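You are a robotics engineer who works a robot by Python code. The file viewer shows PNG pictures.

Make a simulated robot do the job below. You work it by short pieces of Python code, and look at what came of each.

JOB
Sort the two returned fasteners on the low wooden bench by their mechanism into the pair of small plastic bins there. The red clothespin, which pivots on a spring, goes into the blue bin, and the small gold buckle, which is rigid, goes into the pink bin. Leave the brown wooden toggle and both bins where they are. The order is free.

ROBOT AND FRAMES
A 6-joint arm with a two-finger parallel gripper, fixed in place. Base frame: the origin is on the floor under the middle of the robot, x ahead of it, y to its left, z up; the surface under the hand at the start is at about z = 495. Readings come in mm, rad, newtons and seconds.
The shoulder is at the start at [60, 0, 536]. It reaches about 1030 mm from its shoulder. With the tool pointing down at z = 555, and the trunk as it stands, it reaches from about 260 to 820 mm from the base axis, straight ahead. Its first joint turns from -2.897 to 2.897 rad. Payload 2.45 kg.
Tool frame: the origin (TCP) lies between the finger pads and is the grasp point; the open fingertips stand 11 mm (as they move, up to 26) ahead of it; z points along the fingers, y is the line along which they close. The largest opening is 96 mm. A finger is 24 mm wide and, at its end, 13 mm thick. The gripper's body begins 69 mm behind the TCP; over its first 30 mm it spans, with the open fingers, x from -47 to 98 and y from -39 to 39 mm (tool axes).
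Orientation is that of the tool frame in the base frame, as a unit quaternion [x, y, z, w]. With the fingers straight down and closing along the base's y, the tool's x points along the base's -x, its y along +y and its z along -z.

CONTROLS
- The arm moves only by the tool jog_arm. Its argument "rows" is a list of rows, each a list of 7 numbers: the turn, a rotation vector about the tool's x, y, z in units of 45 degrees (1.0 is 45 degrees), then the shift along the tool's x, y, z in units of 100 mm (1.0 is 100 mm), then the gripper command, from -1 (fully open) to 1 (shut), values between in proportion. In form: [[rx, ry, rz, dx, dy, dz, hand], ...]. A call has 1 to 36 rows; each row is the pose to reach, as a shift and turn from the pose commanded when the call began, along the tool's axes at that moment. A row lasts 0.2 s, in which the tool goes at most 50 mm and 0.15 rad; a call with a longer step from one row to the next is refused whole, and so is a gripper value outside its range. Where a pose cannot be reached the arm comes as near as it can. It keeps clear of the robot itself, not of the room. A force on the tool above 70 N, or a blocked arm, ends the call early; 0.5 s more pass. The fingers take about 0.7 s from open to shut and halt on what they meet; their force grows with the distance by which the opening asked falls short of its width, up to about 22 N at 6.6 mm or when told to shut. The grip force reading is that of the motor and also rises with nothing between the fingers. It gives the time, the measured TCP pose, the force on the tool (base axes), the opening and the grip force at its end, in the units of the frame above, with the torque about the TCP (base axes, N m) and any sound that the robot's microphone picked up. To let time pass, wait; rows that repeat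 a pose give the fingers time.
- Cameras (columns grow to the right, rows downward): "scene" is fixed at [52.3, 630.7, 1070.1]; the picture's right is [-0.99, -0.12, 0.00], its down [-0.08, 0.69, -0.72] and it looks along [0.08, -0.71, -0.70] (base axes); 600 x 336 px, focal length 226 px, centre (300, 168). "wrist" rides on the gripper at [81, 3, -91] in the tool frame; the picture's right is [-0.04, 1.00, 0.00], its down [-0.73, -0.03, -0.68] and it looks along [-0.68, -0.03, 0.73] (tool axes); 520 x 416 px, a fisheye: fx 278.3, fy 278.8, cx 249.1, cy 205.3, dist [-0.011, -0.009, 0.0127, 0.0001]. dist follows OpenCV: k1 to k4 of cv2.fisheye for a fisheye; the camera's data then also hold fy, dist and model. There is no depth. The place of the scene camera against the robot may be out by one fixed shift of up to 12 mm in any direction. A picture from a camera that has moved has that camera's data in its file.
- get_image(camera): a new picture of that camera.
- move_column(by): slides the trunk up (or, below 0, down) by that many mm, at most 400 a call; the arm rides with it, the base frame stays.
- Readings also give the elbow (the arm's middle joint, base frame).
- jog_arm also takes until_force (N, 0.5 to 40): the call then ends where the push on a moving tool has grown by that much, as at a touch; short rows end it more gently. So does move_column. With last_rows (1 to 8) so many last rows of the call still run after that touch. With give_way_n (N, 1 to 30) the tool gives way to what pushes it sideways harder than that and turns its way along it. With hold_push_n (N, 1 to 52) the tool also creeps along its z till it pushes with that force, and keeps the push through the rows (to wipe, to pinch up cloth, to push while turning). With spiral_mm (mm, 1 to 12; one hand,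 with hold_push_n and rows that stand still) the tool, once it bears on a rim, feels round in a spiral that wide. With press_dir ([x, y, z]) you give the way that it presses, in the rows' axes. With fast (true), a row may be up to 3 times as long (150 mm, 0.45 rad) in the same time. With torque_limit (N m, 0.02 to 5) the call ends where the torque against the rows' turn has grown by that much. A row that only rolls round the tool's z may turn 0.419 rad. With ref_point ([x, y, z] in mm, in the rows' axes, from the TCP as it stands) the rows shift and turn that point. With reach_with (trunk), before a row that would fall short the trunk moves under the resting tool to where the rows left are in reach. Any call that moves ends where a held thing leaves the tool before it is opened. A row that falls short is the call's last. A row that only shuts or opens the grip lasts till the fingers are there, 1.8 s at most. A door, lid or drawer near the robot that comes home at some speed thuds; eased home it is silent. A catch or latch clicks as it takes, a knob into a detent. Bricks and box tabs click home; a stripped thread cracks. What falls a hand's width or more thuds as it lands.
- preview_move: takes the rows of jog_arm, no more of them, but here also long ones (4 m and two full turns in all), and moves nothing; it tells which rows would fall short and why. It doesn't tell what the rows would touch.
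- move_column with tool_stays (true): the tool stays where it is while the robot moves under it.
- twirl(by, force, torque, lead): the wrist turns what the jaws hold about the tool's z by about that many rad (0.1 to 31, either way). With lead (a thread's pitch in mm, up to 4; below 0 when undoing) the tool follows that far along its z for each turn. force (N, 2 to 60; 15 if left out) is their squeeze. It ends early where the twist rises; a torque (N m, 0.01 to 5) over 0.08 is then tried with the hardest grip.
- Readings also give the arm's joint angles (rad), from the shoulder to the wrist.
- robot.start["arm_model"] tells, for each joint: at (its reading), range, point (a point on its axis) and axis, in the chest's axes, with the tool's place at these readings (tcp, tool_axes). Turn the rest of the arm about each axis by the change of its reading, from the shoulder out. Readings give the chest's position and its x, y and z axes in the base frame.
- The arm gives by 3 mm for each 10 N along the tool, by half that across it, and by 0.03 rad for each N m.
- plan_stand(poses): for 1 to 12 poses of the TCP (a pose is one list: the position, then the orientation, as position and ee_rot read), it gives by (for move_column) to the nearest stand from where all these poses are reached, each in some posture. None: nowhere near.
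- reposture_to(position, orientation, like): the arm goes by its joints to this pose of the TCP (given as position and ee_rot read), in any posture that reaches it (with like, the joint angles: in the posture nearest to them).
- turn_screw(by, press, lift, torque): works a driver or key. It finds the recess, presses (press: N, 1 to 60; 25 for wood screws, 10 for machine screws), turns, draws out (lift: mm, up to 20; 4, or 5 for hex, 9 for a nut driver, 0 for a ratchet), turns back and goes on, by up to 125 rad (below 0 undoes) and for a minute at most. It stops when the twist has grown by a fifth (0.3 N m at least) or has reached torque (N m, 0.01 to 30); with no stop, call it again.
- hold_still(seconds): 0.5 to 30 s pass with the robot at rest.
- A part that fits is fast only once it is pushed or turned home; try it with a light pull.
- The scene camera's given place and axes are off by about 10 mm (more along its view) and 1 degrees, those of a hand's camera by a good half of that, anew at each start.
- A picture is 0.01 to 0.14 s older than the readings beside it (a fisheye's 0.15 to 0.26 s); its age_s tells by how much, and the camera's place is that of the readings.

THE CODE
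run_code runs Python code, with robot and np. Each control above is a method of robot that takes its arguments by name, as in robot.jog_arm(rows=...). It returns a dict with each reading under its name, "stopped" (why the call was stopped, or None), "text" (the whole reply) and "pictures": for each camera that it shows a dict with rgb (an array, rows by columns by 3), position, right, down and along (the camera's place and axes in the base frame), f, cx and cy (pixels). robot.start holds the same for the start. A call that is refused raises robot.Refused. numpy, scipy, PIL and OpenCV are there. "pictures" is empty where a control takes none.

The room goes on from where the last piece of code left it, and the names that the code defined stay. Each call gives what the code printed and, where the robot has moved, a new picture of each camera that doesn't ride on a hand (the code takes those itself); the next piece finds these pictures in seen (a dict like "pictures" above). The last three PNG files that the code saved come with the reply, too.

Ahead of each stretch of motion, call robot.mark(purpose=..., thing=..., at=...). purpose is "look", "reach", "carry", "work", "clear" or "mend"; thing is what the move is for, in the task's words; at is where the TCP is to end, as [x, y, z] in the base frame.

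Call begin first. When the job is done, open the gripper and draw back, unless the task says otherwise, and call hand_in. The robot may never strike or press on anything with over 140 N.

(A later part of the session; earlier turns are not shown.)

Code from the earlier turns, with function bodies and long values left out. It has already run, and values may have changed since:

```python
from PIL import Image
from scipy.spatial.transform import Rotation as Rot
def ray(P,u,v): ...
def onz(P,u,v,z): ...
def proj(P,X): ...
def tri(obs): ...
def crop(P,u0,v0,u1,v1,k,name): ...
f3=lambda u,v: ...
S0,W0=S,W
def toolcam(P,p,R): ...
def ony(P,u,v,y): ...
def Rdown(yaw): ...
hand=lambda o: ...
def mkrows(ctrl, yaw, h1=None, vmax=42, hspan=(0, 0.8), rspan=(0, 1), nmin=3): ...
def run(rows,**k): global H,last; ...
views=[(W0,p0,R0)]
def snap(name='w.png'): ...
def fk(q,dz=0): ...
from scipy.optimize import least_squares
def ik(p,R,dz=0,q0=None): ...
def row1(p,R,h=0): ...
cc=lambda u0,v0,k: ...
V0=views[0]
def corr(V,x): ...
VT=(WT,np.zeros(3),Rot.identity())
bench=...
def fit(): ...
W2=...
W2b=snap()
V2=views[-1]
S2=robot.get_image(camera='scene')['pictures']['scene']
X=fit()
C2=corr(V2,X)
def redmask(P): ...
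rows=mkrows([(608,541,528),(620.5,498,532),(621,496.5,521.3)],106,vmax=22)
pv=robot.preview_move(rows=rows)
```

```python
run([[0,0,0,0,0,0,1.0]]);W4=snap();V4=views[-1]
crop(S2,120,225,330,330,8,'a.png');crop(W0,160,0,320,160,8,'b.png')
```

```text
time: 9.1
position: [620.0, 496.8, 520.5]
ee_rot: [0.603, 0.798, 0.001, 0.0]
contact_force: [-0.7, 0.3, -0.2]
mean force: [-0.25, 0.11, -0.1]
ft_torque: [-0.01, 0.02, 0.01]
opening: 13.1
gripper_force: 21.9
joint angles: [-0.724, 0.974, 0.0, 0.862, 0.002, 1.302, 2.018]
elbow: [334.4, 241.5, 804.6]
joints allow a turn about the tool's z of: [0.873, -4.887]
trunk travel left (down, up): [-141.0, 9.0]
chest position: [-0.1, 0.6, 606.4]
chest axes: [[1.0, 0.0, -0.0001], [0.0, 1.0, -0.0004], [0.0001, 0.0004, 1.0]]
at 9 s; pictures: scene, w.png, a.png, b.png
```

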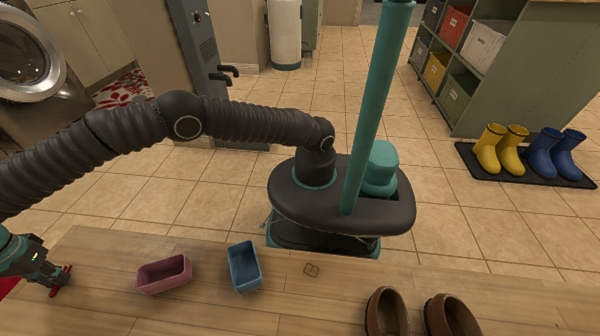

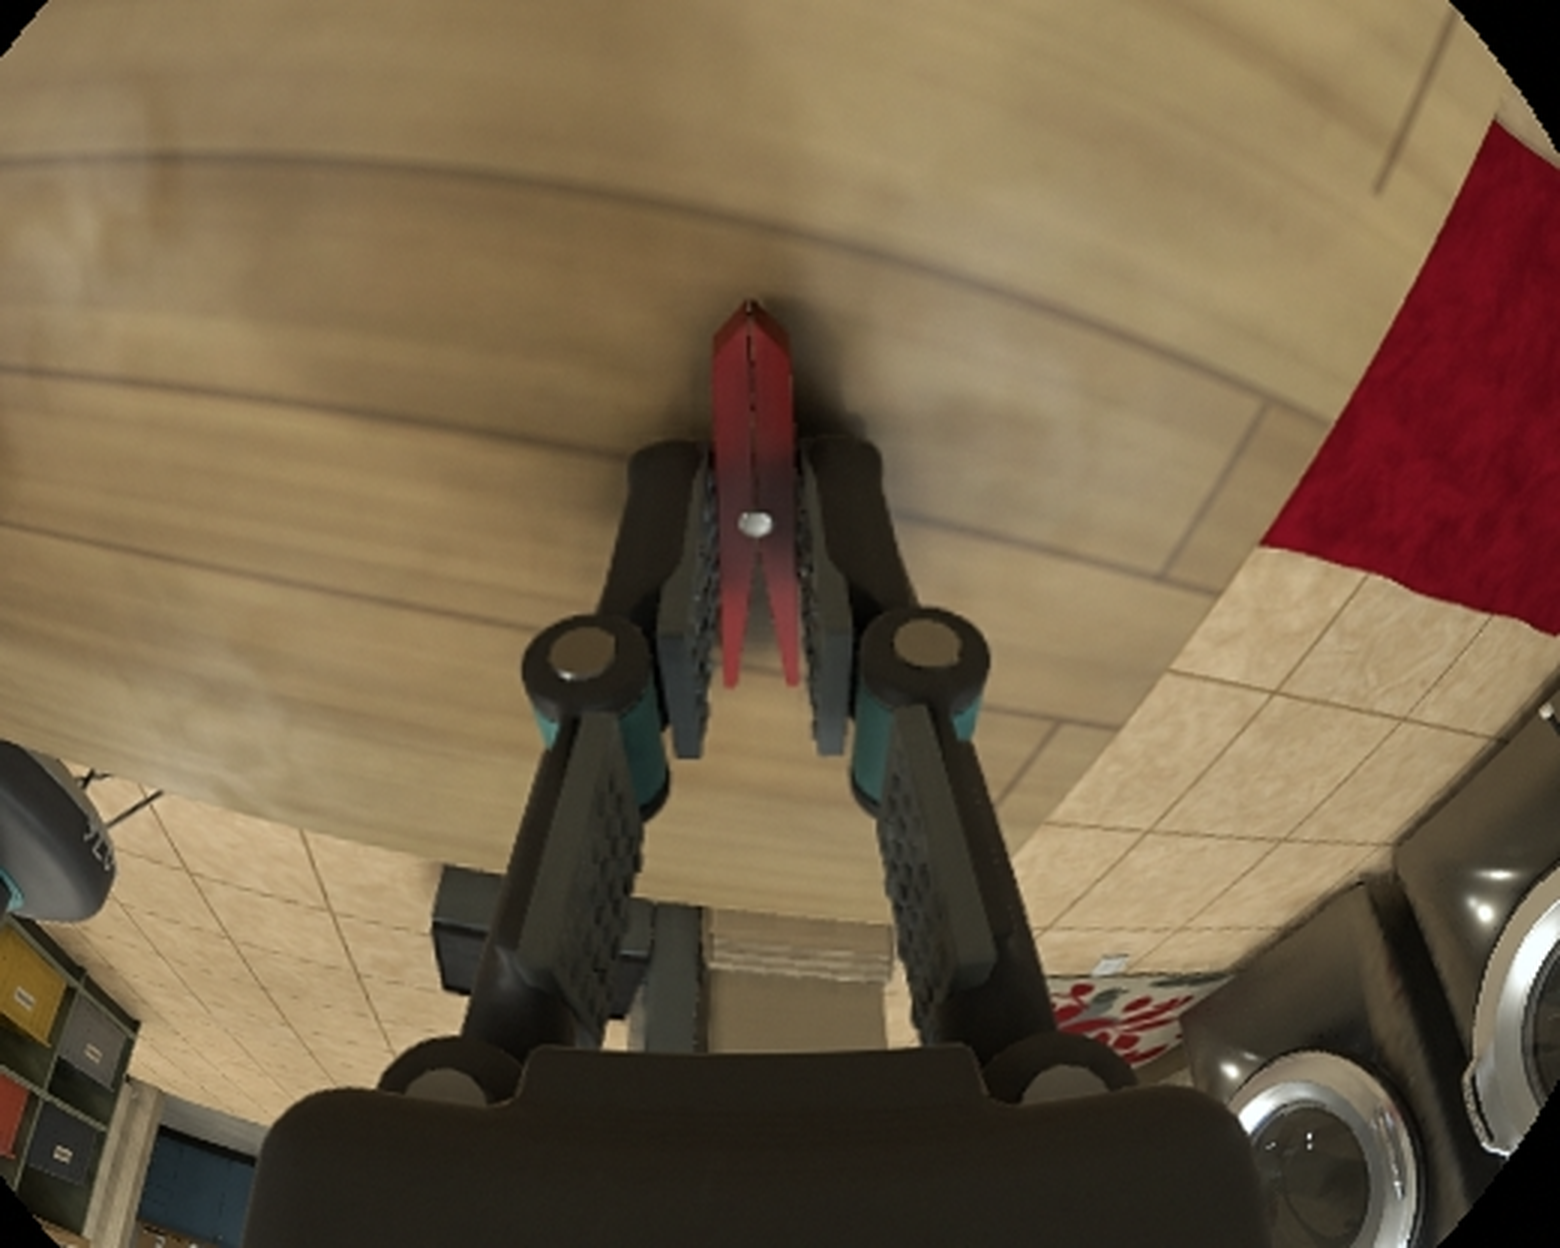

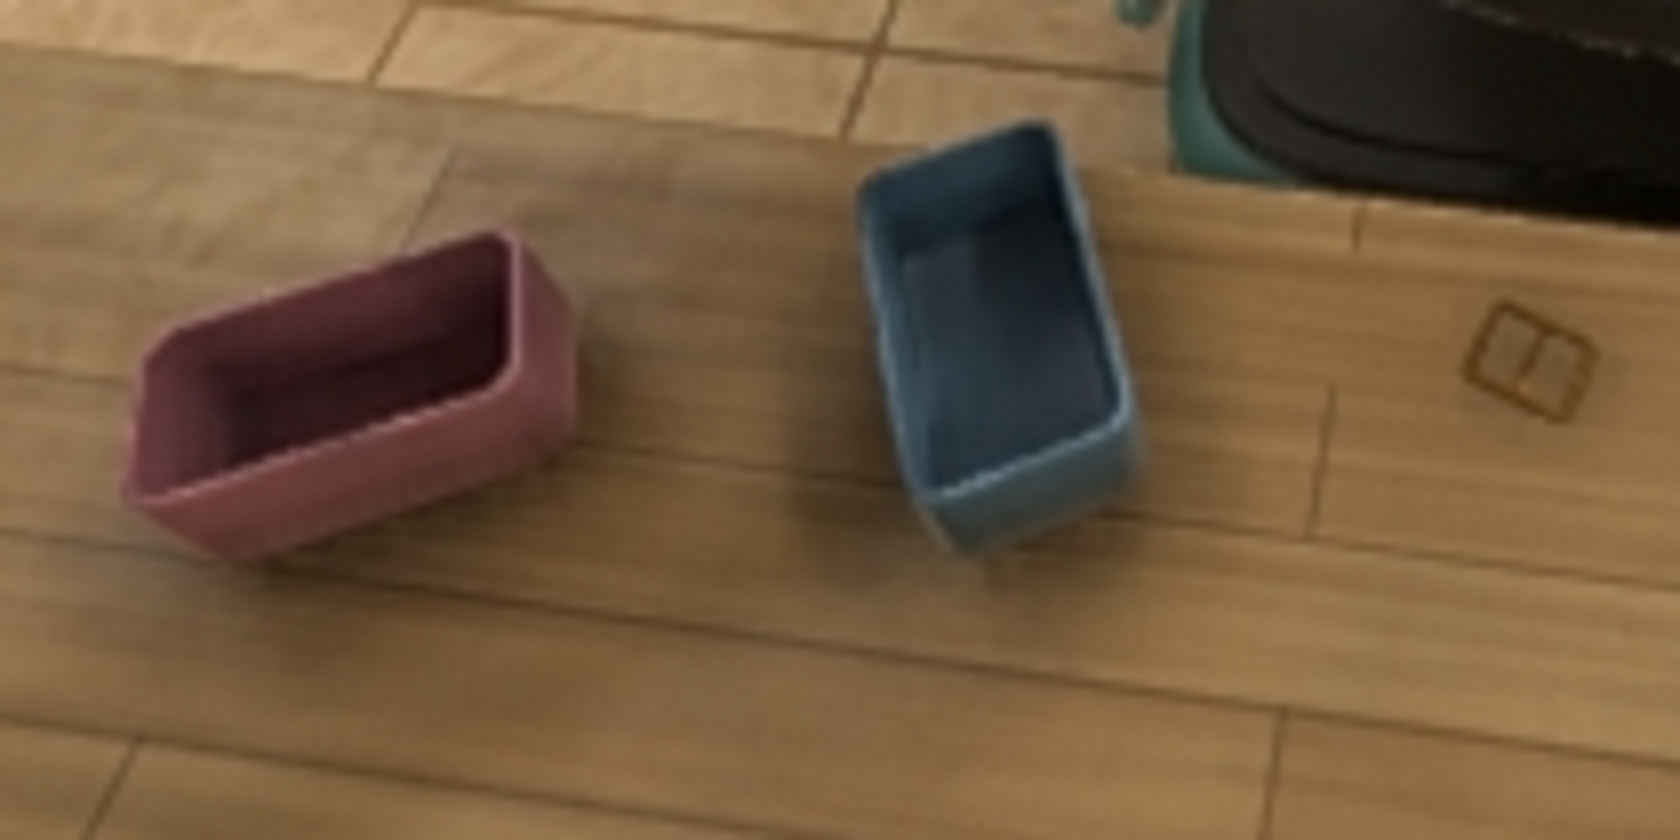

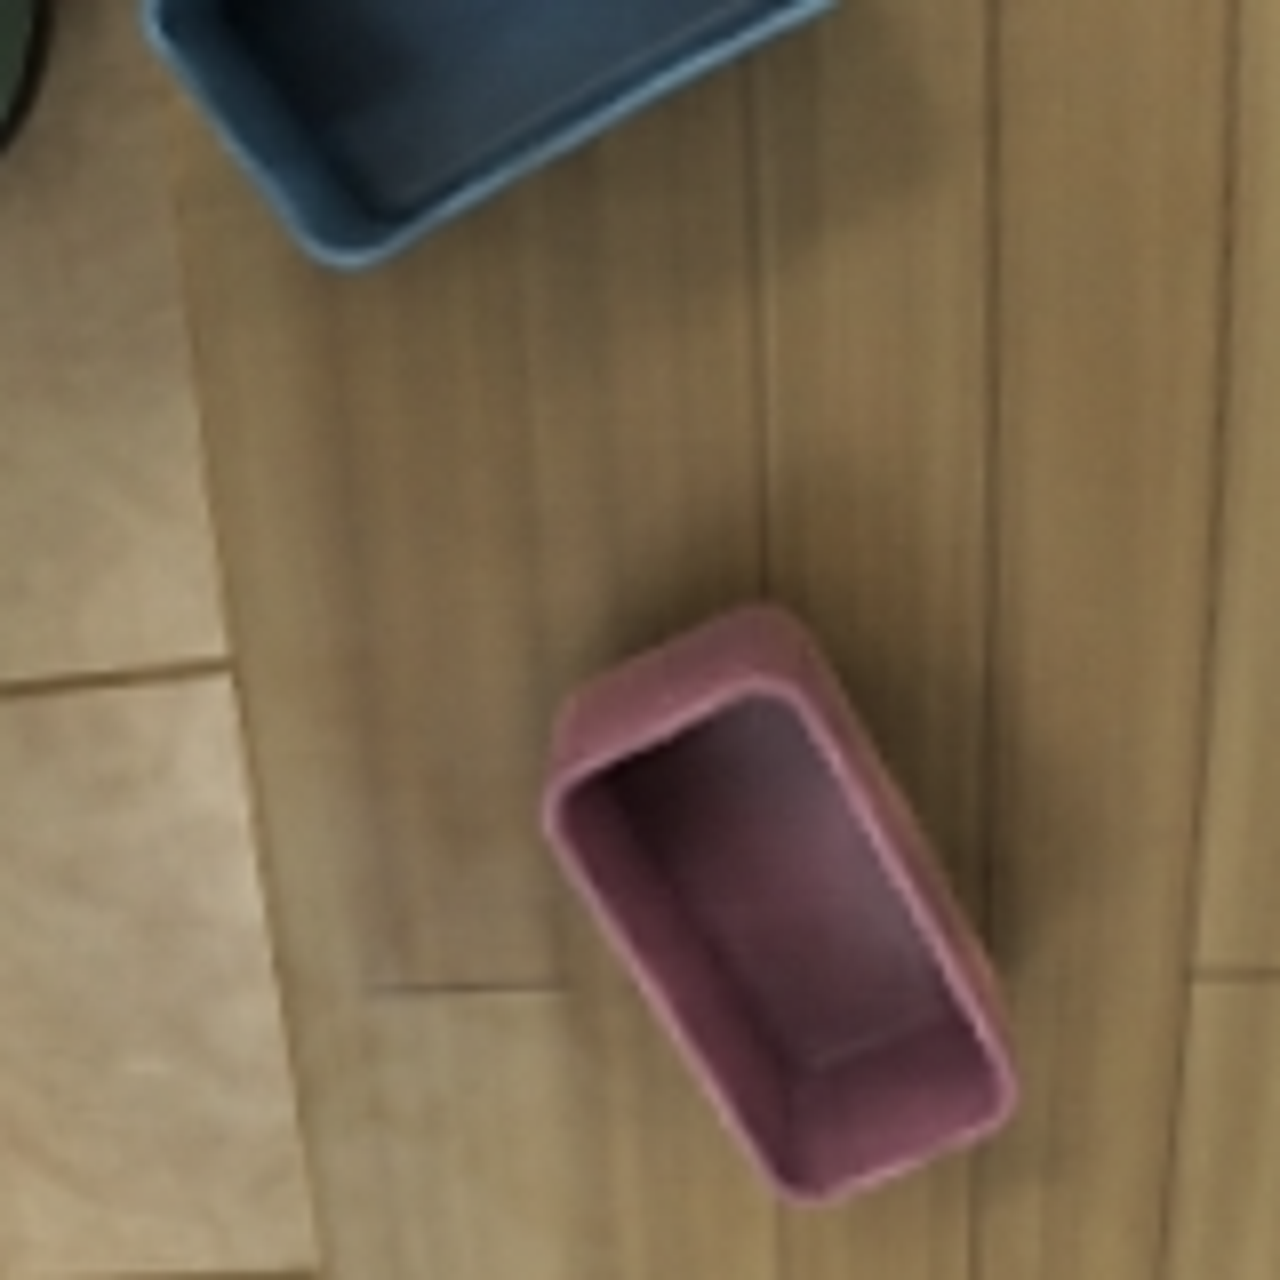

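```python
cs=cc(120,225,8);cw=cc(160,0,8);VS=(S2,np.zeros(3),Rot.identity())
zb=X[6];bp=lambda i:[*X[13+2*i:15+2*i],X[6]]
kn=[([603.2,554.9,500.8],cc(15,280,16)(436,489)),([621.8,494.9,500.8],f3(175,843)),(bp(6),cs(455,152)),(bp(0),cs(137,738))]
C0=corr(V0,X)
rimW={'pink':[cw(*p) for p in[(600,900),(720,1108),(880,1172),(950,1138),(950,970),(850,790),(700,705),(620,755)]],'blue':[cw(*p) for p in[(200,90),(270,190),(480,195),(620,108),(780,18)]]}
rimS={'pink':[cs(*p) for p in[(250,305),(430,251),(514,290),(514,335),(430,415),(240,477),(136,410),(133,450)]],'blue':[cs(*p) for p in[(920,160),(990,135),(1075,200),(1110,340),(1060,445),(985,477),(895,410),(872,270)]]}
def sdrect(P,g,r=7):
    a=np.radians(g[3]);d=P[:2]-g[:2];q=np.abs([d@[np.cos(a),np.sin(a)],d@[-np.sin(a),np.cos(a)]])-np.array(g[4:6])/2+r
    return np.linalg.norm(np.maximum(q,0))+min(q.max(),0)-r
def res(x):
    C=corr(VS,x);r=list(x[:3]/12)+list(x[3:6]/0.018)
    for P,uv in kn:r+=list((proj(C,P)-uv)/0.5)
    r+=[(onz(C,*cs(640,830),zb)[1]-bp(0)[1])/2,(onz(C,*cs(1283,710),zb)[1]-bp(4)[1])/2]
    for j,n in enumerate(('pink','blue')):
        g=x[6+6*j:12+6*j]
        r+=[sdrect(onz(C0,*uv,g[2]),g) for uv in rimW[n]]+[sdrect(onz(C,*uv,g[2]),g)/1.5 for uv in rimS[n]]
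    return np.array(r)
r=least_squares(res,np.r_[np.zeros(6),365,465,550,28,100,52,190,435,545,120,100,58],x_scale='jac');XS=r.x
print(XS[:3],np.degrees(XS[3:6]),'\npink',XS[6:12],'\nblue',XS[12:18],'\n',r.fun)
CS=corr(VS,XS)
for p in[(1503,300),(1600,345),(1568,427),(1463,377)]:print(onz(CS,*cs(*p),496))
T=corr(VT,X)
def onx(P,u,v,x):
    o,d=ray(P,u,v); return o+d*(x-o[0])/d[0]
for xx in(15,18):print('knuckle',onx(T,*f3(523,668),xx),onx(T,*f3(990,660),xx))
for p in[(630,465),(882,460),(598,612),(915,605)]:print(onx(T,*f3(*p),10))
for p in[(1100,930),(1160,858),(1095,1000)]:print('shoe',onz(CS,*f3(*p),500),onz(CS,*f3(*p),560))
```

```text
[-7.4 -8.3 -8.5] [ 0.2  0.5 -0.2] 
pink [371.4 458.3 543.2  25.9  96.4  49.1] 
blue [195.3 419.4 544.6 118.8  96.1  60. ] 
 [-0.6 -0.7 -0.7  0.2  0.5 -0.2 -0.3  0.9  0.3 -1.2  0.4  0.1 -0.5  0.6
  1.7  0.4 -0.8  0.7  0.2 -0.5  0.2 -0.2  0.9 -0.7  0.   0.1 -0.2 -0.1
 -0.1  0.2  0.5 -0.  -0.4  0.2  0.7  0.1 -0.2  0.1  0.2  0.3 -0.3 -0.1
  0.1 -0.2 -0.7]
[ 48.6 382.9 496. ]
[ 17.6 393.3 496. ]
[ 25.9 418.5 496. ]
[ 58.5 407.7 496. ]
knuckle [ 15.  -24.9 -25.2] [ 15.   25.2 -25.6]
knuckle [ 18.  -23.6 -28.2] [ 18.   24.1 -28.5]
[ 10.  -19.3  22.7]
[10.  19.5 22.2]
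[ 10.  -19.3 -11. ]
[ 10.   19.6 -11.1]
shoe [-87.6 472.7 500. ] [-73.5 488.7 560. ]
shoe [-138.4  417.9  500. ] [-118.8  439.7  560. ]
shoe [-80.3 515.2 500. ] [-66.9 526.6 560. ]
at 9 s; pictures: none, as the robot has not moved
```

```python
robot.mark(purpose='carry',thing='red clothespin',at=[194,422,528])
rows=mkrows([(618,496,660),(240,430,680),(193.7,422.3,598)],118.8)
pv=robot.preview_move(rows=rows);print(len(rows),pv['text'])
if 'every row' in pv['text']:
    run(rows);snap();W5=snap();V5=views[-1]
```

```text
18 every row is in reach
time: 13.1
position: [192.2, 421.5, 597.3]
ee_rot: [0.508, 0.861, -0.001, 0.002]
contact_force: [0.3, 0.8, 0.2]
ft_torque: [0.02, 0.0, 0.01]
opening: 13.1
gripper_force: 22.6
joint angles: [-1.267, 0.162, 0.0, 2.032, -0.003, 0.951, 2.335]
elbow: [92.1, 103.8, 1010.5]
joints allow a turn about the tool's z of: [0.524, -5.236]
trunk travel left (down, up): [-141.0, 9.0]
chest position: [-0.2, 0.6, 606.4]
chest axes: [[1.0, 0.0, 0.0], [0.0, 1.0, -0.0002], [0.0, 0.0002, 1.0]]
at 13 s; pictures: scene, w.png
```

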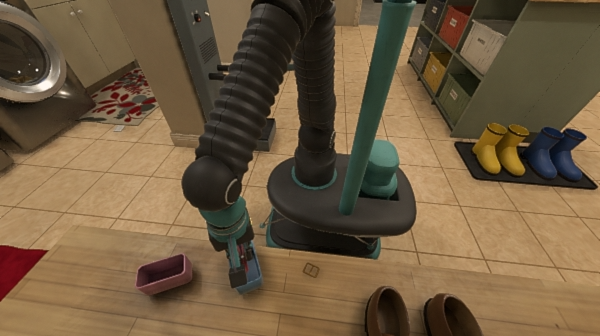

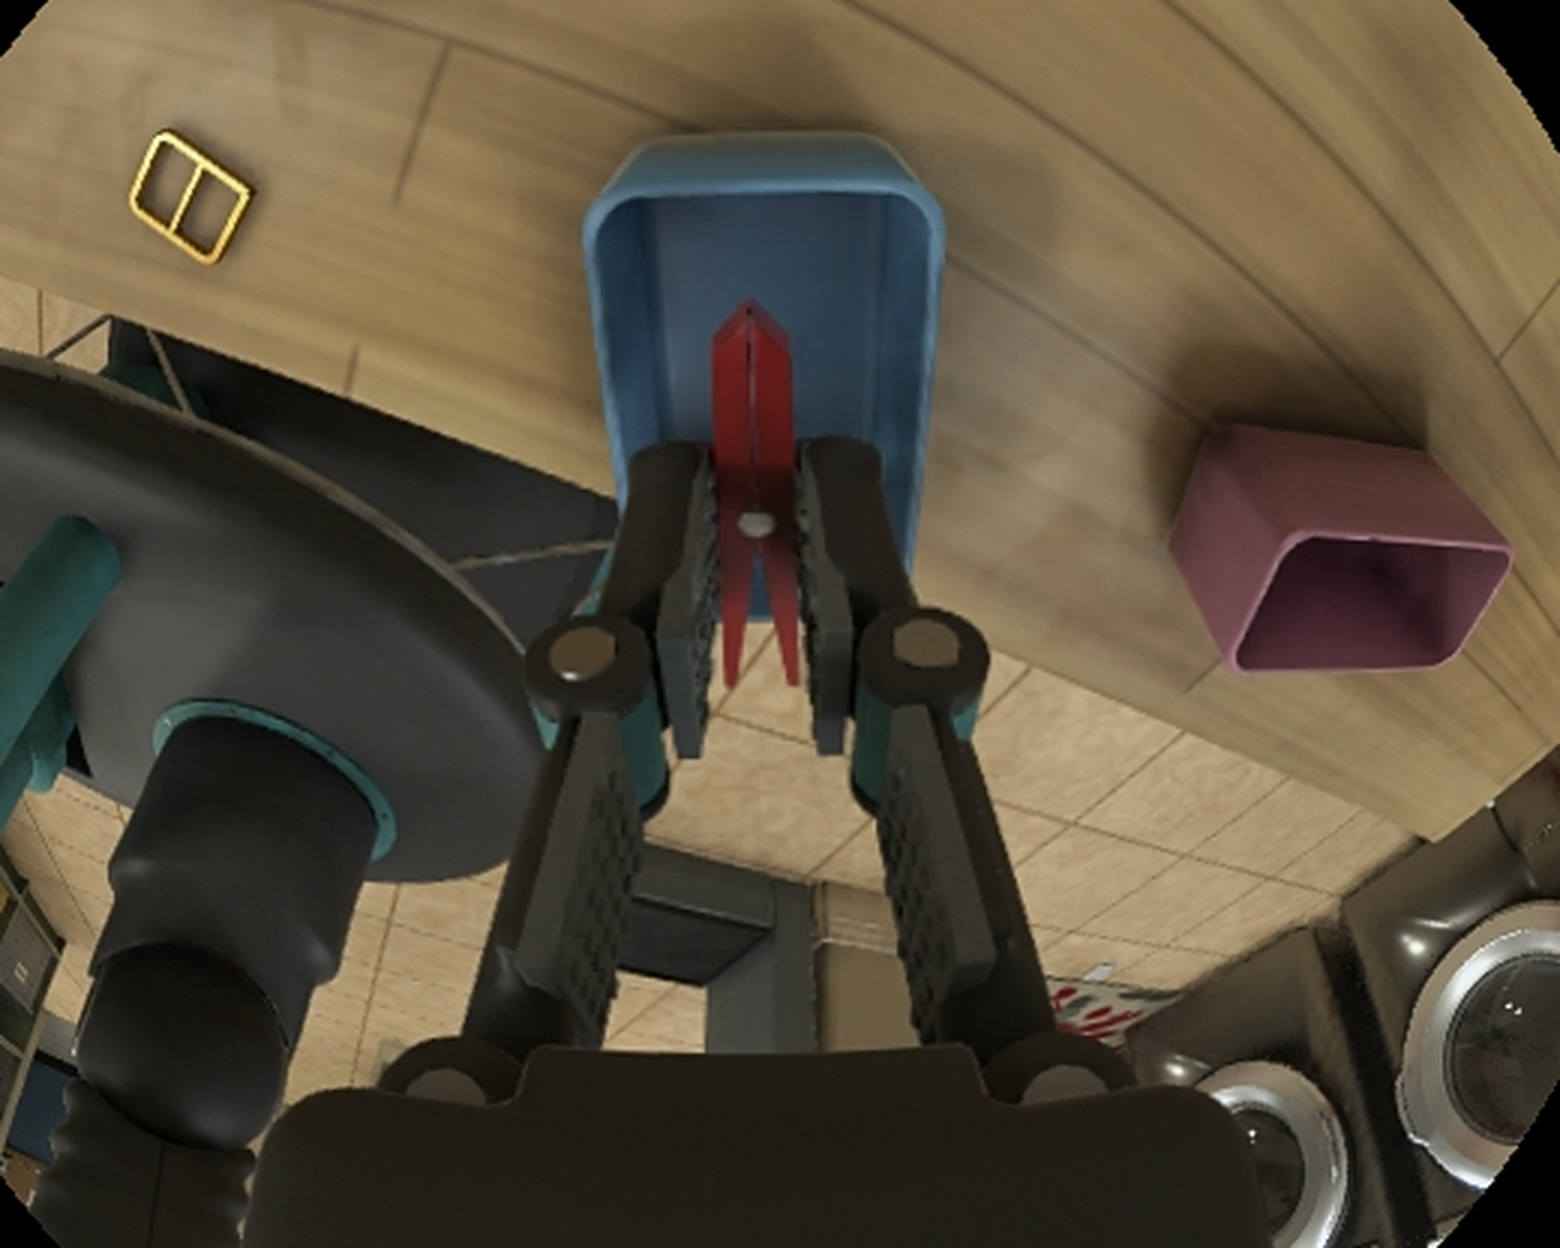

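```python
bench[0].append((V5,f3(1499,360)));bench[6].append((V5,f3(1185,691)))
for i,uv in [(2,(1377,196)),(4,(1163,577)),(5,(1268,402))]:bench[i].append((V4,f3(*uv)))
X=fit();zb=X[6];C0=corr(V0,X);C5=corr(V5,X)
kn[2]=(bp(6),kn[2][1]);kn[3]=(bp(0),kn[3][1])
rim5={'pink':[f3(*p) for p in[(1350,536),(1470,543),(1493,592),(1465,637),(1400,669),(1280,671),(1244,630),(1272,572)]],'blue':[f3(*p) for p in[(700,189),(850,186),(936,290),(921,480),(593,290),(619,480),(760,620)]]}
def res2(x):
    r=list(res(x));C=corr(VS,x)
    for j,n in enumerate(('pink','blue')):
        g=x[6+6*j:12+6*j];r+=[sdrect(onz(C5,*uv,g[2]),g)/0.5 for uv in rim5[n]]
    for a,b in[((1312,537),(449,44)),((1335,383),(396,206)),((1356,252),(356,345))]:r+=list((onz(C,*cs(*a),zb)-onz(C5,*f3(*b),zb))[:2])
    return np.array(r)
r=least_squares(res2,XS,x_scale='jac');XS=r.x;CS=corr(VS,XS)
print(XS[:3],np.degrees(XS[3:6]),'\npink',XS[6:12],'\nblue',XS[12:18],'\n',r.fun)
for p in[(163,124),(256,190),(212,269),(124,207)]:print('buckle',onz(C5,*f3(*p),496))
def inb(P,g):
    a=np.radians(g[3]);d=P[:2]-g[:2];return np.array([d@[np.cos(a),np.sin(a)],d@[-np.sin(a),np.cos(a)]])
for p in[(655,230),(880,230),(675,430),(872,430),(760,131)]:print('floor',inb(onz(C5,*f3(*p),495),XS[12:18]))
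crop(W5,180,35,330,215,8,'a.png');crop(W5,30,30,100,100,14,'b.png')
```

```text
t [-3.6 -0.5  3.9] rot deg [0.3, 0.13, 0.06] geo [492.9  10.8  25.2  11.9  11.5  43.2   1.2] sd [0.5 0.2 0.9] [0.9 0.7 0.7 0.2 0.2 0.3 0.2]
res [-0.7 -0.1  0.8  0.5  0.2  0.1 -0.7 -0.3 -0.2 -0.5  1.7 -1.6 -0.7 -2.
 -0.3  1.4  0.3  1.1  0.1  1.3 -0.6  2.  -1.1 -1.1  0.8 -1.4  0.1 -2.2
 -0.6 -2.4 -0.8  2.1  0.4  2.1  0.7  1.8 -0.8  2.1 -0.6 -1.6  0.9 -1.9
  0.1  0.5  0.1  0.5 -0.4 -1.2 -0.  -0.3  0.1 -0.1 -0.1  0.1  1.1  0.2
  1.3 -1.5  0.4  1.3 -1.3  1.   0.4  1.   0.7 -1.  -0.5 -0.3 -0.1 -0.6
  1.1 -0.8 -0.1  1.1 -0.7 -0.6 -0.4  0.4  1.7 -1.   0.1  0.8 -1.2 -0.
  0.2 -0.6 -0.3  0.8  1.2 -0.2 -1.4  0.7 -0.3 -0.2  1.2  0.4 -0.7  0.
 -0.   0.   0. ]
free [603.3 554.8 500.3]
[ -6.9 -12.  -10.2] [ 0.5  0.5 -0. ] 
pink [369.6 458.5 546.4  26.3  96.2  48.9] 
blue [195.1 420.1 547.3 118.7  95.6  59.4] 
 [-0.6 -1.  -0.9  0.5  0.4 -0.  -0.3  1.1  0.3 -1.3  1.4 -0.4 -0.6  1.8
  1.1  0.4 -0.7  1.1 -0.3 -0.9 -0.5 -0.5  0.7 -0.8 -0.3 -0.4 -0.6 -0.5
  0.2  0.3  0.4 -0.  -0.2  0.4  0.5 -0.1 -0.3 -0.1  0.   0.1 -0.5 -0.4
 -0.1 -0.  -0.5 -0.8  1.1  0.2  0.3  0.7 -0.7  0.2  0.2  0.2  0.  -0.2
  0.3 -0.2  0.3 -0.1 -0.5  0.4 -0.7 -0.4 -0.1  0. ]
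buckle [ 28.5 417.3 496. ]
buckle [ 61.2 406.9 496. ]
buckle [ 51.8 381.3 496. ]
buckle [ 18.9 391.3 496. ]
floor [26.2 24.7]
floor [ 24.7 -26.9]
floor [-28.4  24.5]
floor [-29.8 -26.9]
floor [48.7 -0.1]
at 13 s; pictures: a.png, b.png
```

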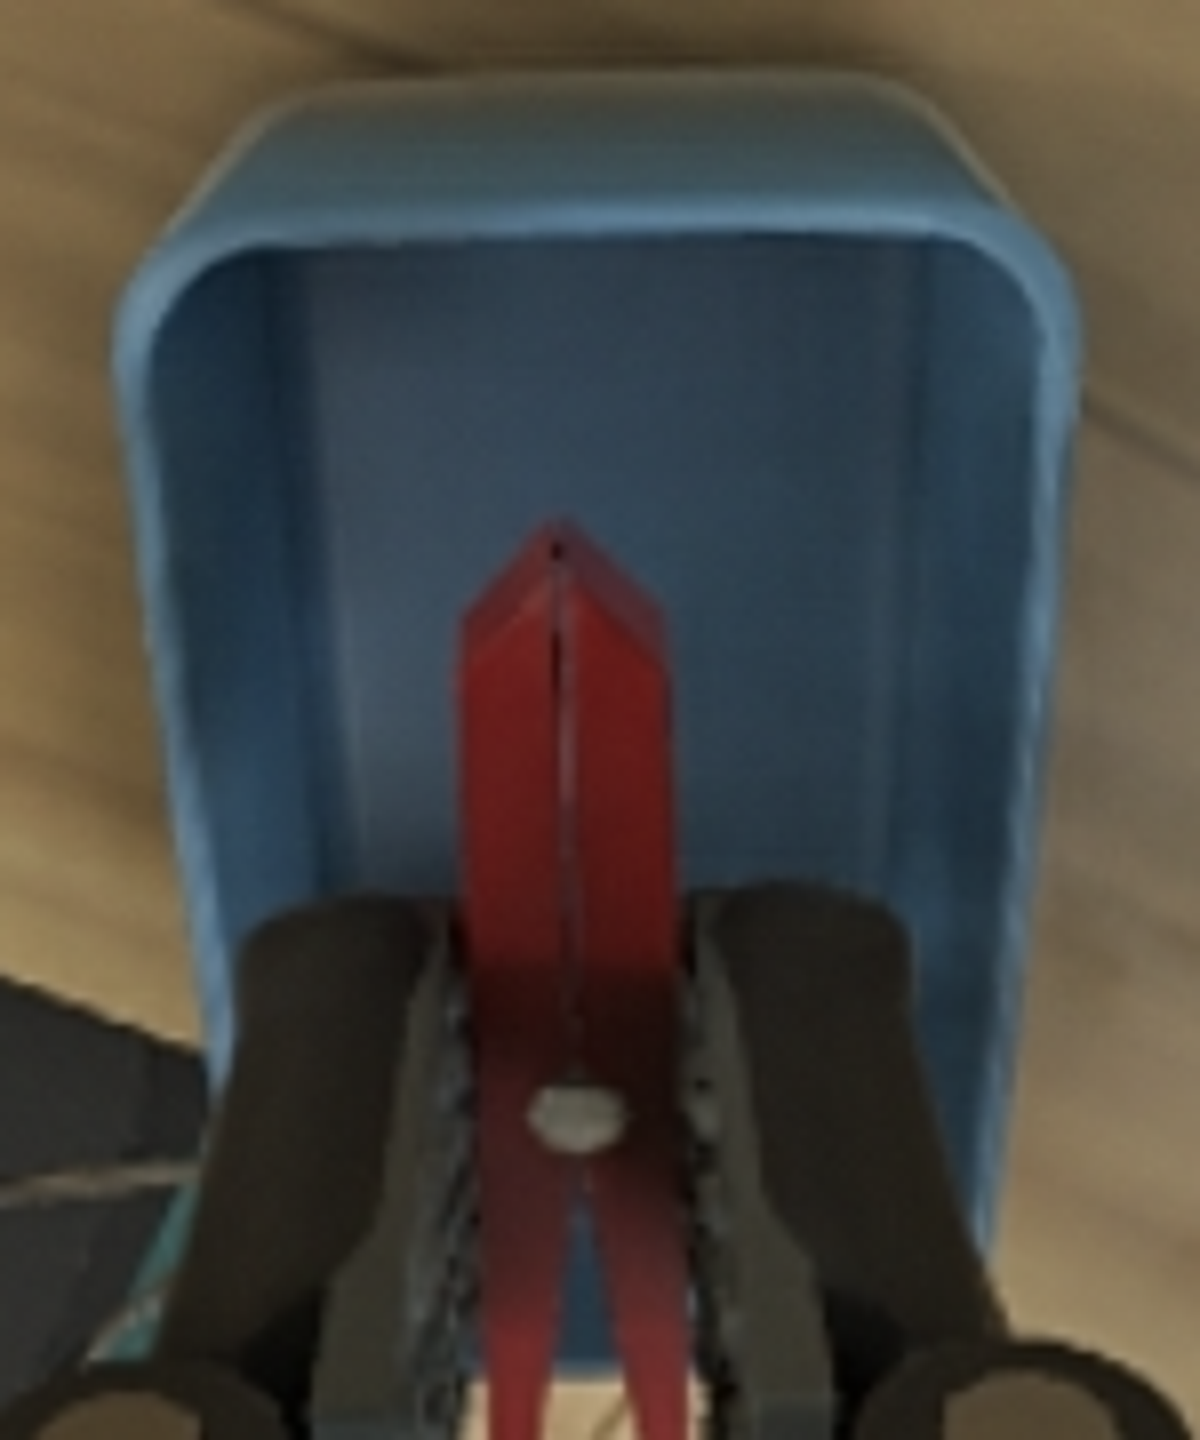

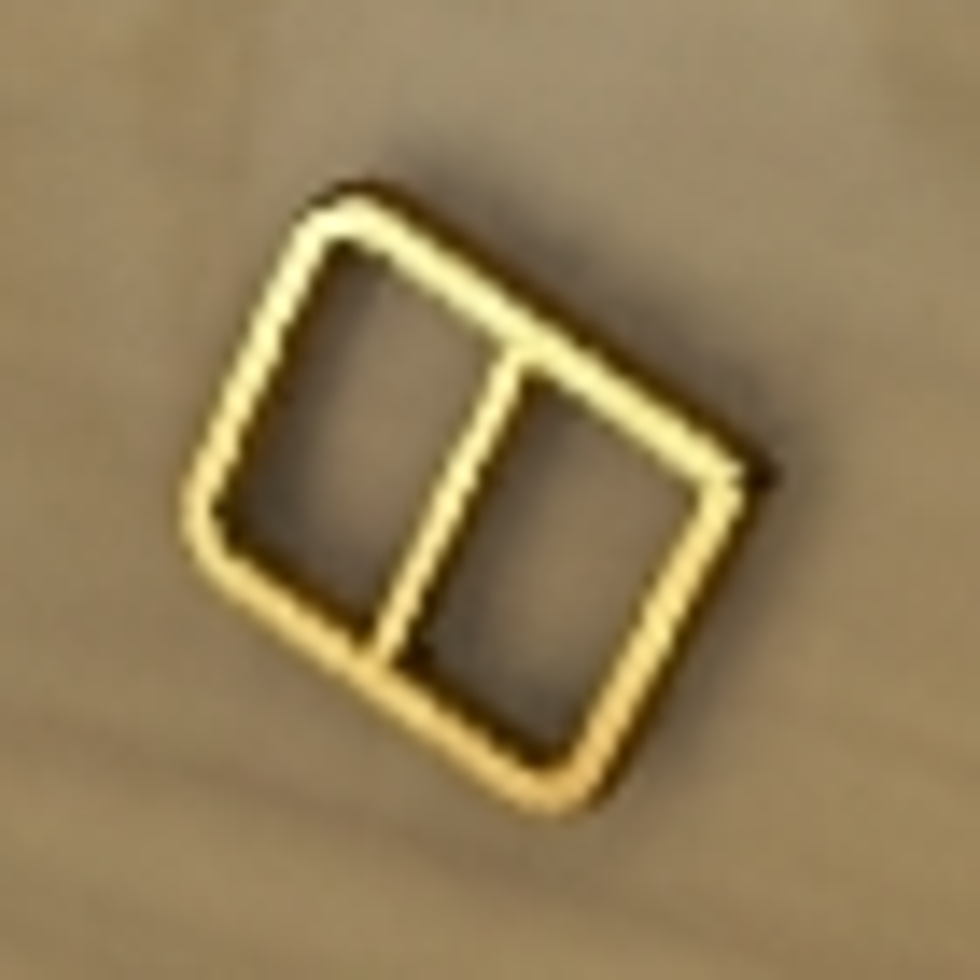

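```python
rows=mkrows([(193.9,423.2,575),(193.9,423.2,528)],118.7,vmax=18)
run(rows);W6=snap();V6=views[-1]
```

```text
time: 14.7
position: [194.9, 424.1, 528.5]
ee_rot: [0.509, 0.861, 0.003, -0.001]
contact_force: [0.0, 0.5, -0.9]
ft_torque: [0.01, -0.02, 0.03]
opening: 13.1
gripper_force: 21.8
joint angles: [-1.262, 0.264, 0.0, 2.103, 0.002, 0.77, 2.327]
elbow: [105.9, 140.5, 999.0]
joints allow a turn about the tool's z of: [0.698, -5.236]
trunk travel left (down, up): [-141.0, 9.0]
chest position: [-0.2, 0.6, 606.4]
chest axes: [[1.0, 0.0, 0.0], [0.0, 1.0, -0.0003], [0.0, 0.0003, 1.0]]
at 15 s; pictures: scene, w.png
```

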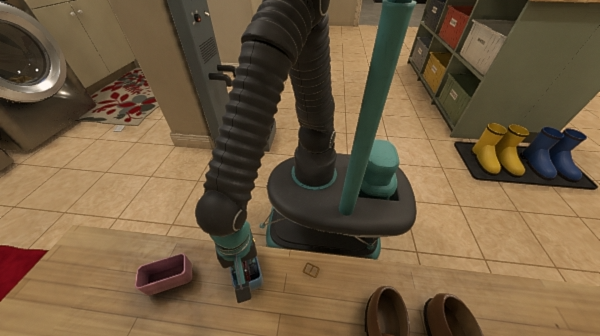

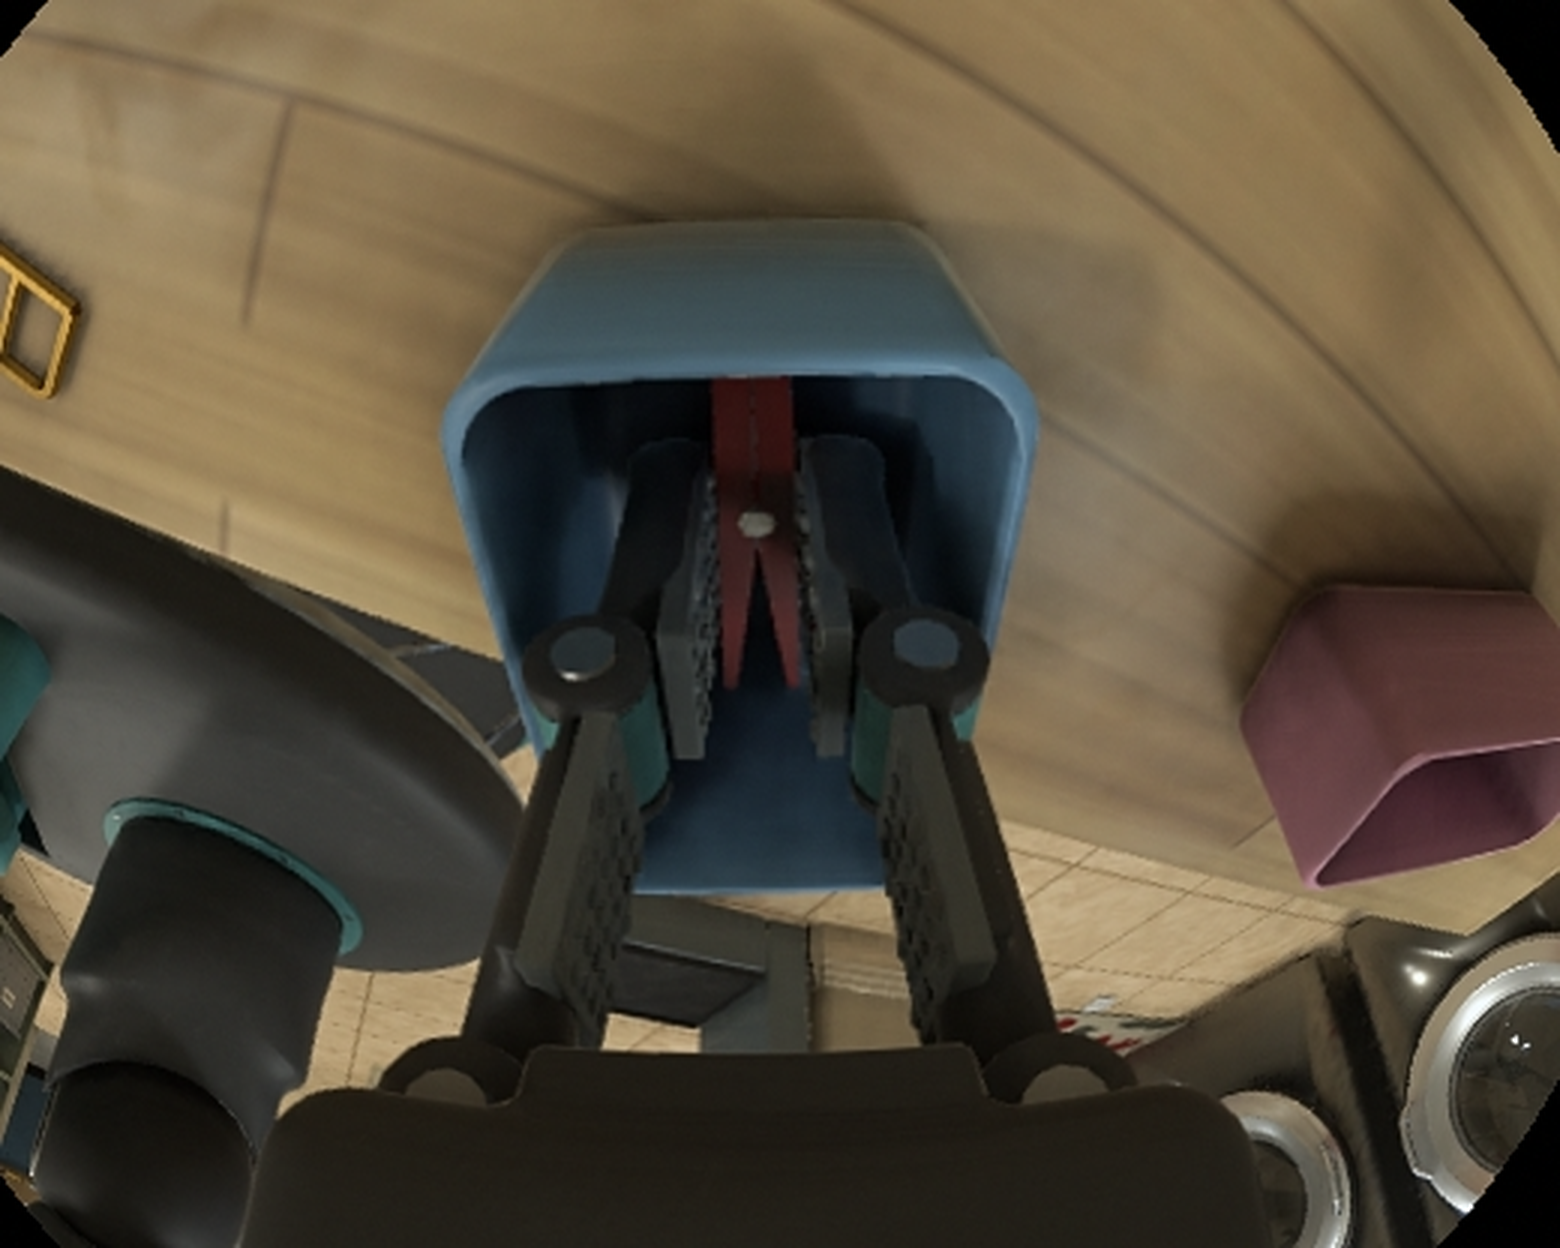

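```python
robot.mark(purpose='clear',thing='red clothespin',at=[194,424,592])
run([[0,0,0,0,0,0,hand(20)]]);W7=snap('a.png')
run(mkrows([(194.2,423.7,592)],None,vmax=25));W8=snap();V8=views[-1]
```

```text
time: 15.5
position: [195.0, 424.3, 528.4]
ee_rot: [0.511, 0.86, 0.003, -0.001]
contact_force: [-0.9, 0.1, 0.5]
mean force: [-0.06, 0.09, 0.09]
ft_torque: [0.01, 0.02, 0.0]
opening: 19.7
gripper_force: 0.1
joint angles: [-1.262, 0.264, 0.0, 2.103, 0.002, 0.77, 2.334]
elbow: [105.9, 140.5, 999.0]
joints allow a turn about the tool's z of: [0.698, -5.236]
trunk travel left (down, up): [-141.0, 9.0]
chest position: [-0.2, 0.6, 606.4]
chest axes: [[1.0, 0.0, 0.0], [0.0, 1.0, -0.0003], [0.0, 0.0003, 1.0]]
time: 16.8
position: [194.1, 424.4, 592.6]
ee_rot: [0.511, 0.86, 0.003, -0.002]
contact_force: [0.1, -0.5, 0.1]
ft_torque: [0.02, 0.02, -0.03]
opening: 19.7
gripper_force: 0.0
joint angles: [-1.262, 0.169, 0.0, 2.035, 0.002, 0.93, 2.334]
elbow: [92.6, 104.8, 1010.3]
joints allow a turn about the tool's z of: [0.698, -5.236]
trunk travel left (down, up): [-141.0, 9.0]
chest position: [-0.2, 0.6, 606.4]
chest axes: [[1.0, 0.0, 0.0], [0.0, 1.0, -0.0003], [0.0, 0.0003, 1.0]]
at 17 s; pictures: scene, a.png, w.png
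```

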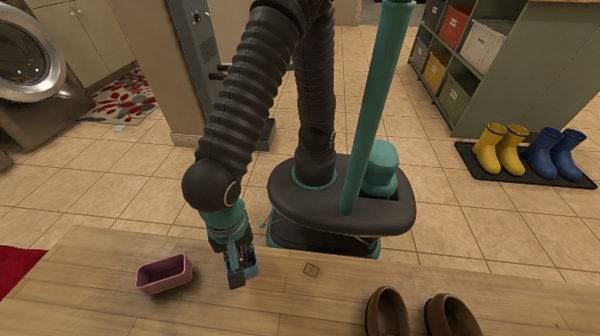

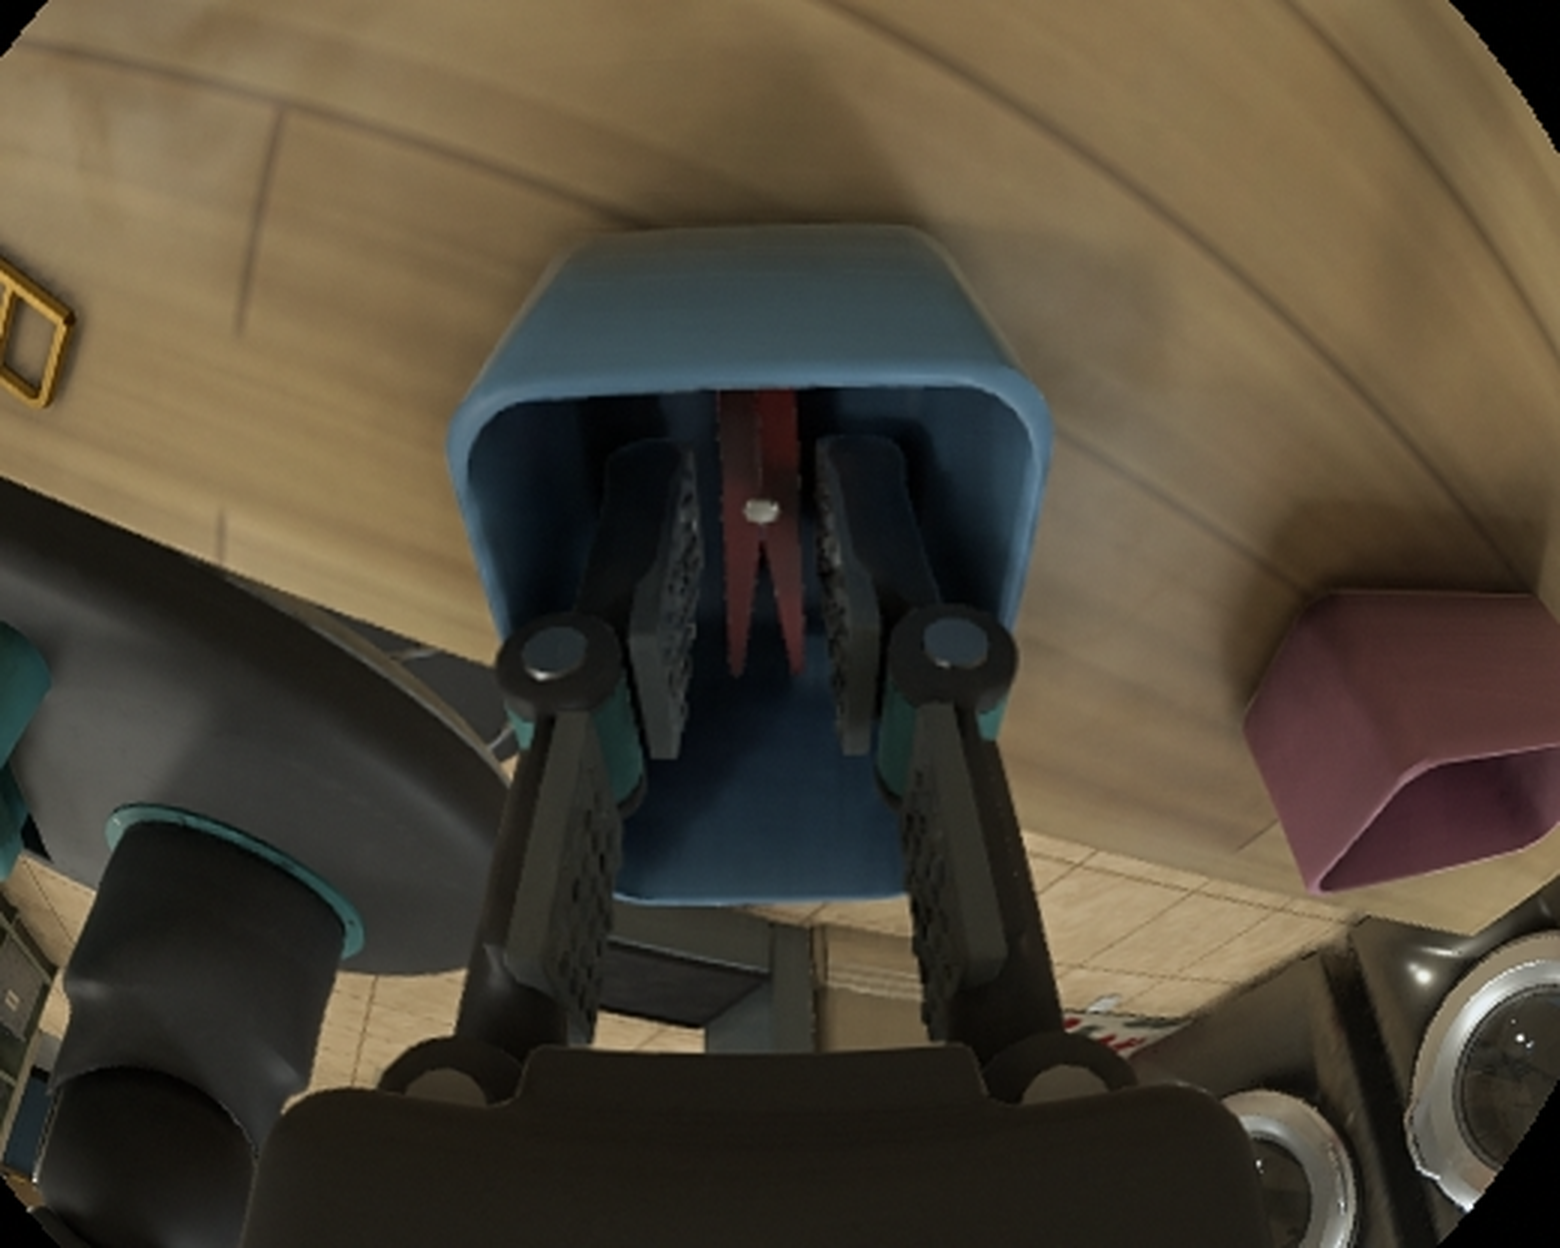

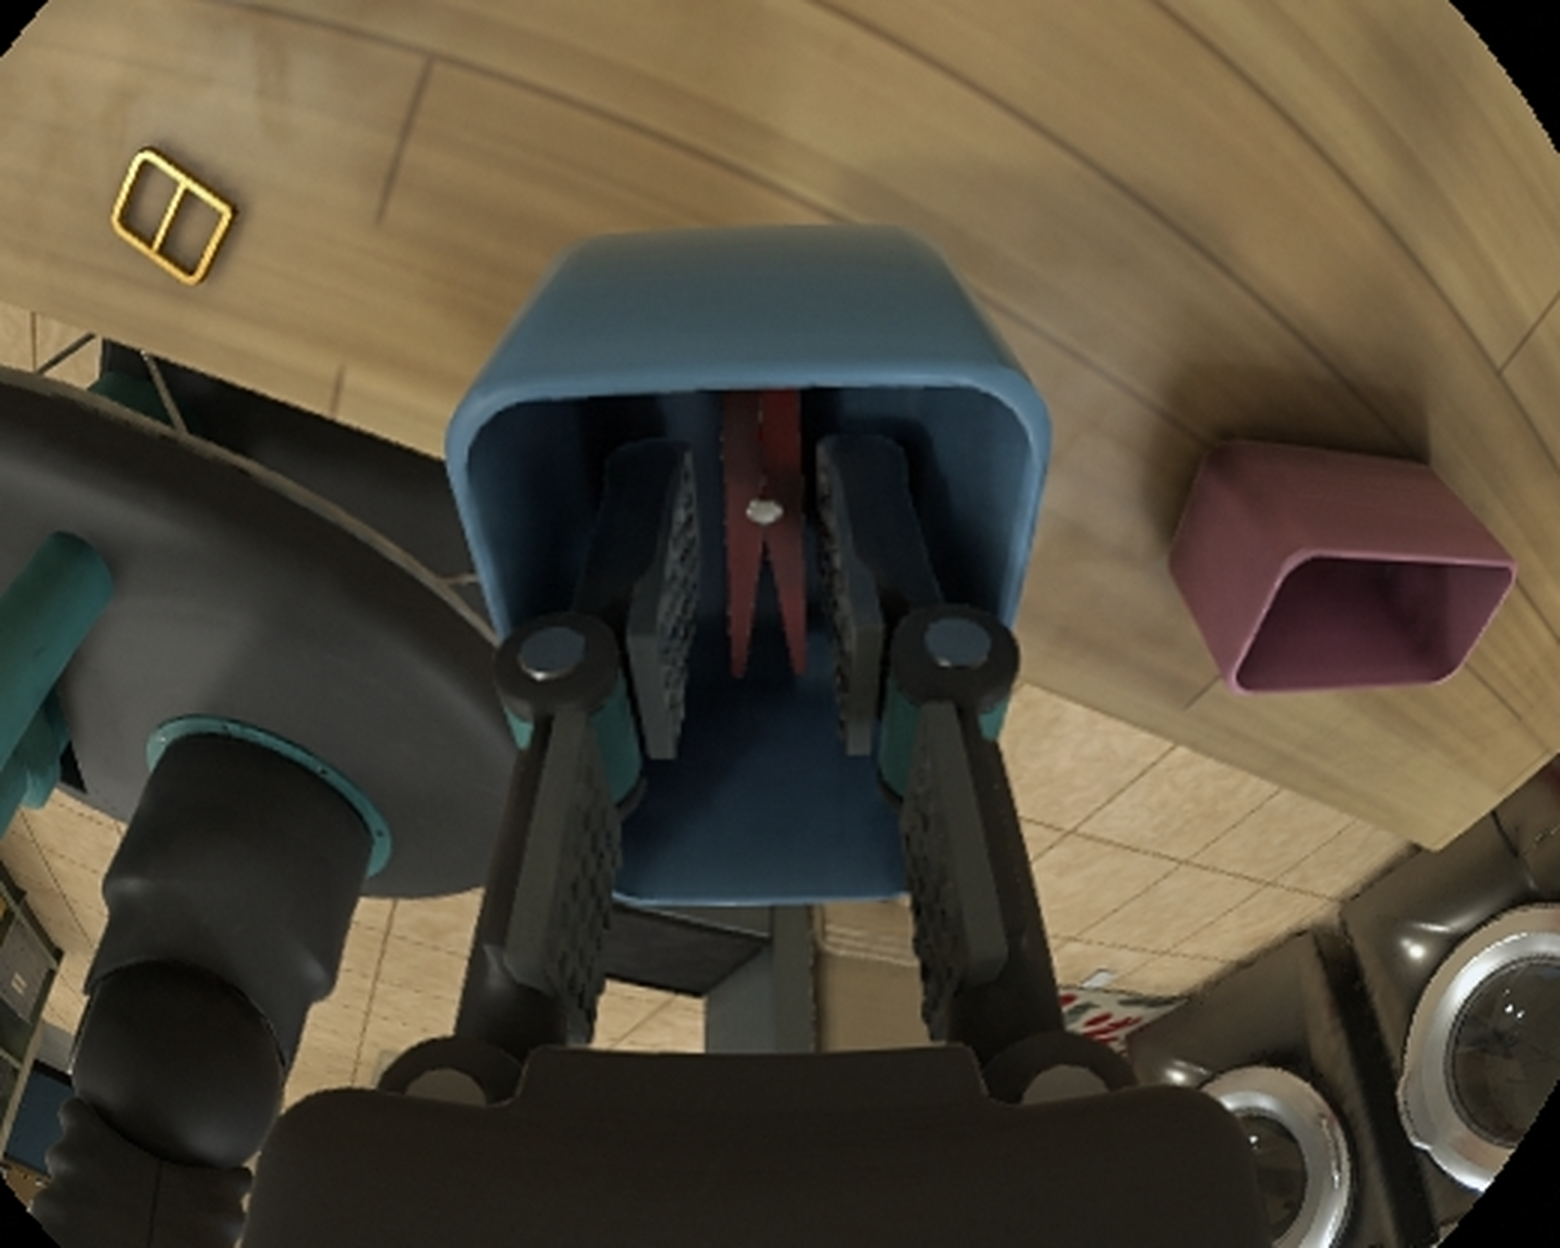

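```python
robot.mark(purpose='mend',thing='blue bin',at=[194.5,424.3,528.3])
run(mkrows([(194.5,424.5,528.3)],None,vmax=14));W9=snap('a.png')
run([[0,0,0,0,0,0,hand(16.2)]]);snap();W10=snap();V10=views[-1]
```

```text
time: 18.5
position: [194.0, 423.9, 528.8]
ee_rot: [0.511, 0.86, 0.003, -0.001]
contact_force: [0.2, -0.1, 0.4]
ft_torque: [-0.01, -0.02, -0.05]
opening: 19.2
gripper_force: 0.0
joint angles: [-1.264, 0.262, 0.0, 2.107, 0.002, 0.768, 2.335]
elbow: [102.6, 137.1, 997.9]
joints allow a turn about the tool's z of: [0.698, -5.236]
trunk travel left (down, up): [-141.0, 9.0]
chest position: [-0.2, 0.6, 606.4]
chest axes: [[1.0, 0.0, 0.0], [0.0, 1.0, -0.0003], [0.0, 0.0003, 1.0]]
time: 19.3
position: [193.9, 423.6, 528.6]
ee_rot: [0.511, 0.86, 0.003, -0.001]
contact_force: [-1.1, -0.3, 0.8]
mean force: [-0.25, 0.11, 0.2]
ft_torque: [-0.03, 0.01, 0.04]
opening: 14.5
gripper_force: 0.0
joint angles: [-1.264, 0.262, 0.0, 2.108, 0.002, 0.768, 2.335]
elbow: [102.6, 137.1, 997.9]
joints allow a turn about the tool's z of: [0.698, -5.236]
trunk travel left (down, up): [-141.0, 9.0]
chest position: [-0.2, 0.6, 606.4]
chest axes: [[1.0, 0.0, 0.0], [0.0, 1.0, -0.0003], [0.0, 0.0003, 1.0]]
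at 19 s; pictures: scene, a.png, w.png
```

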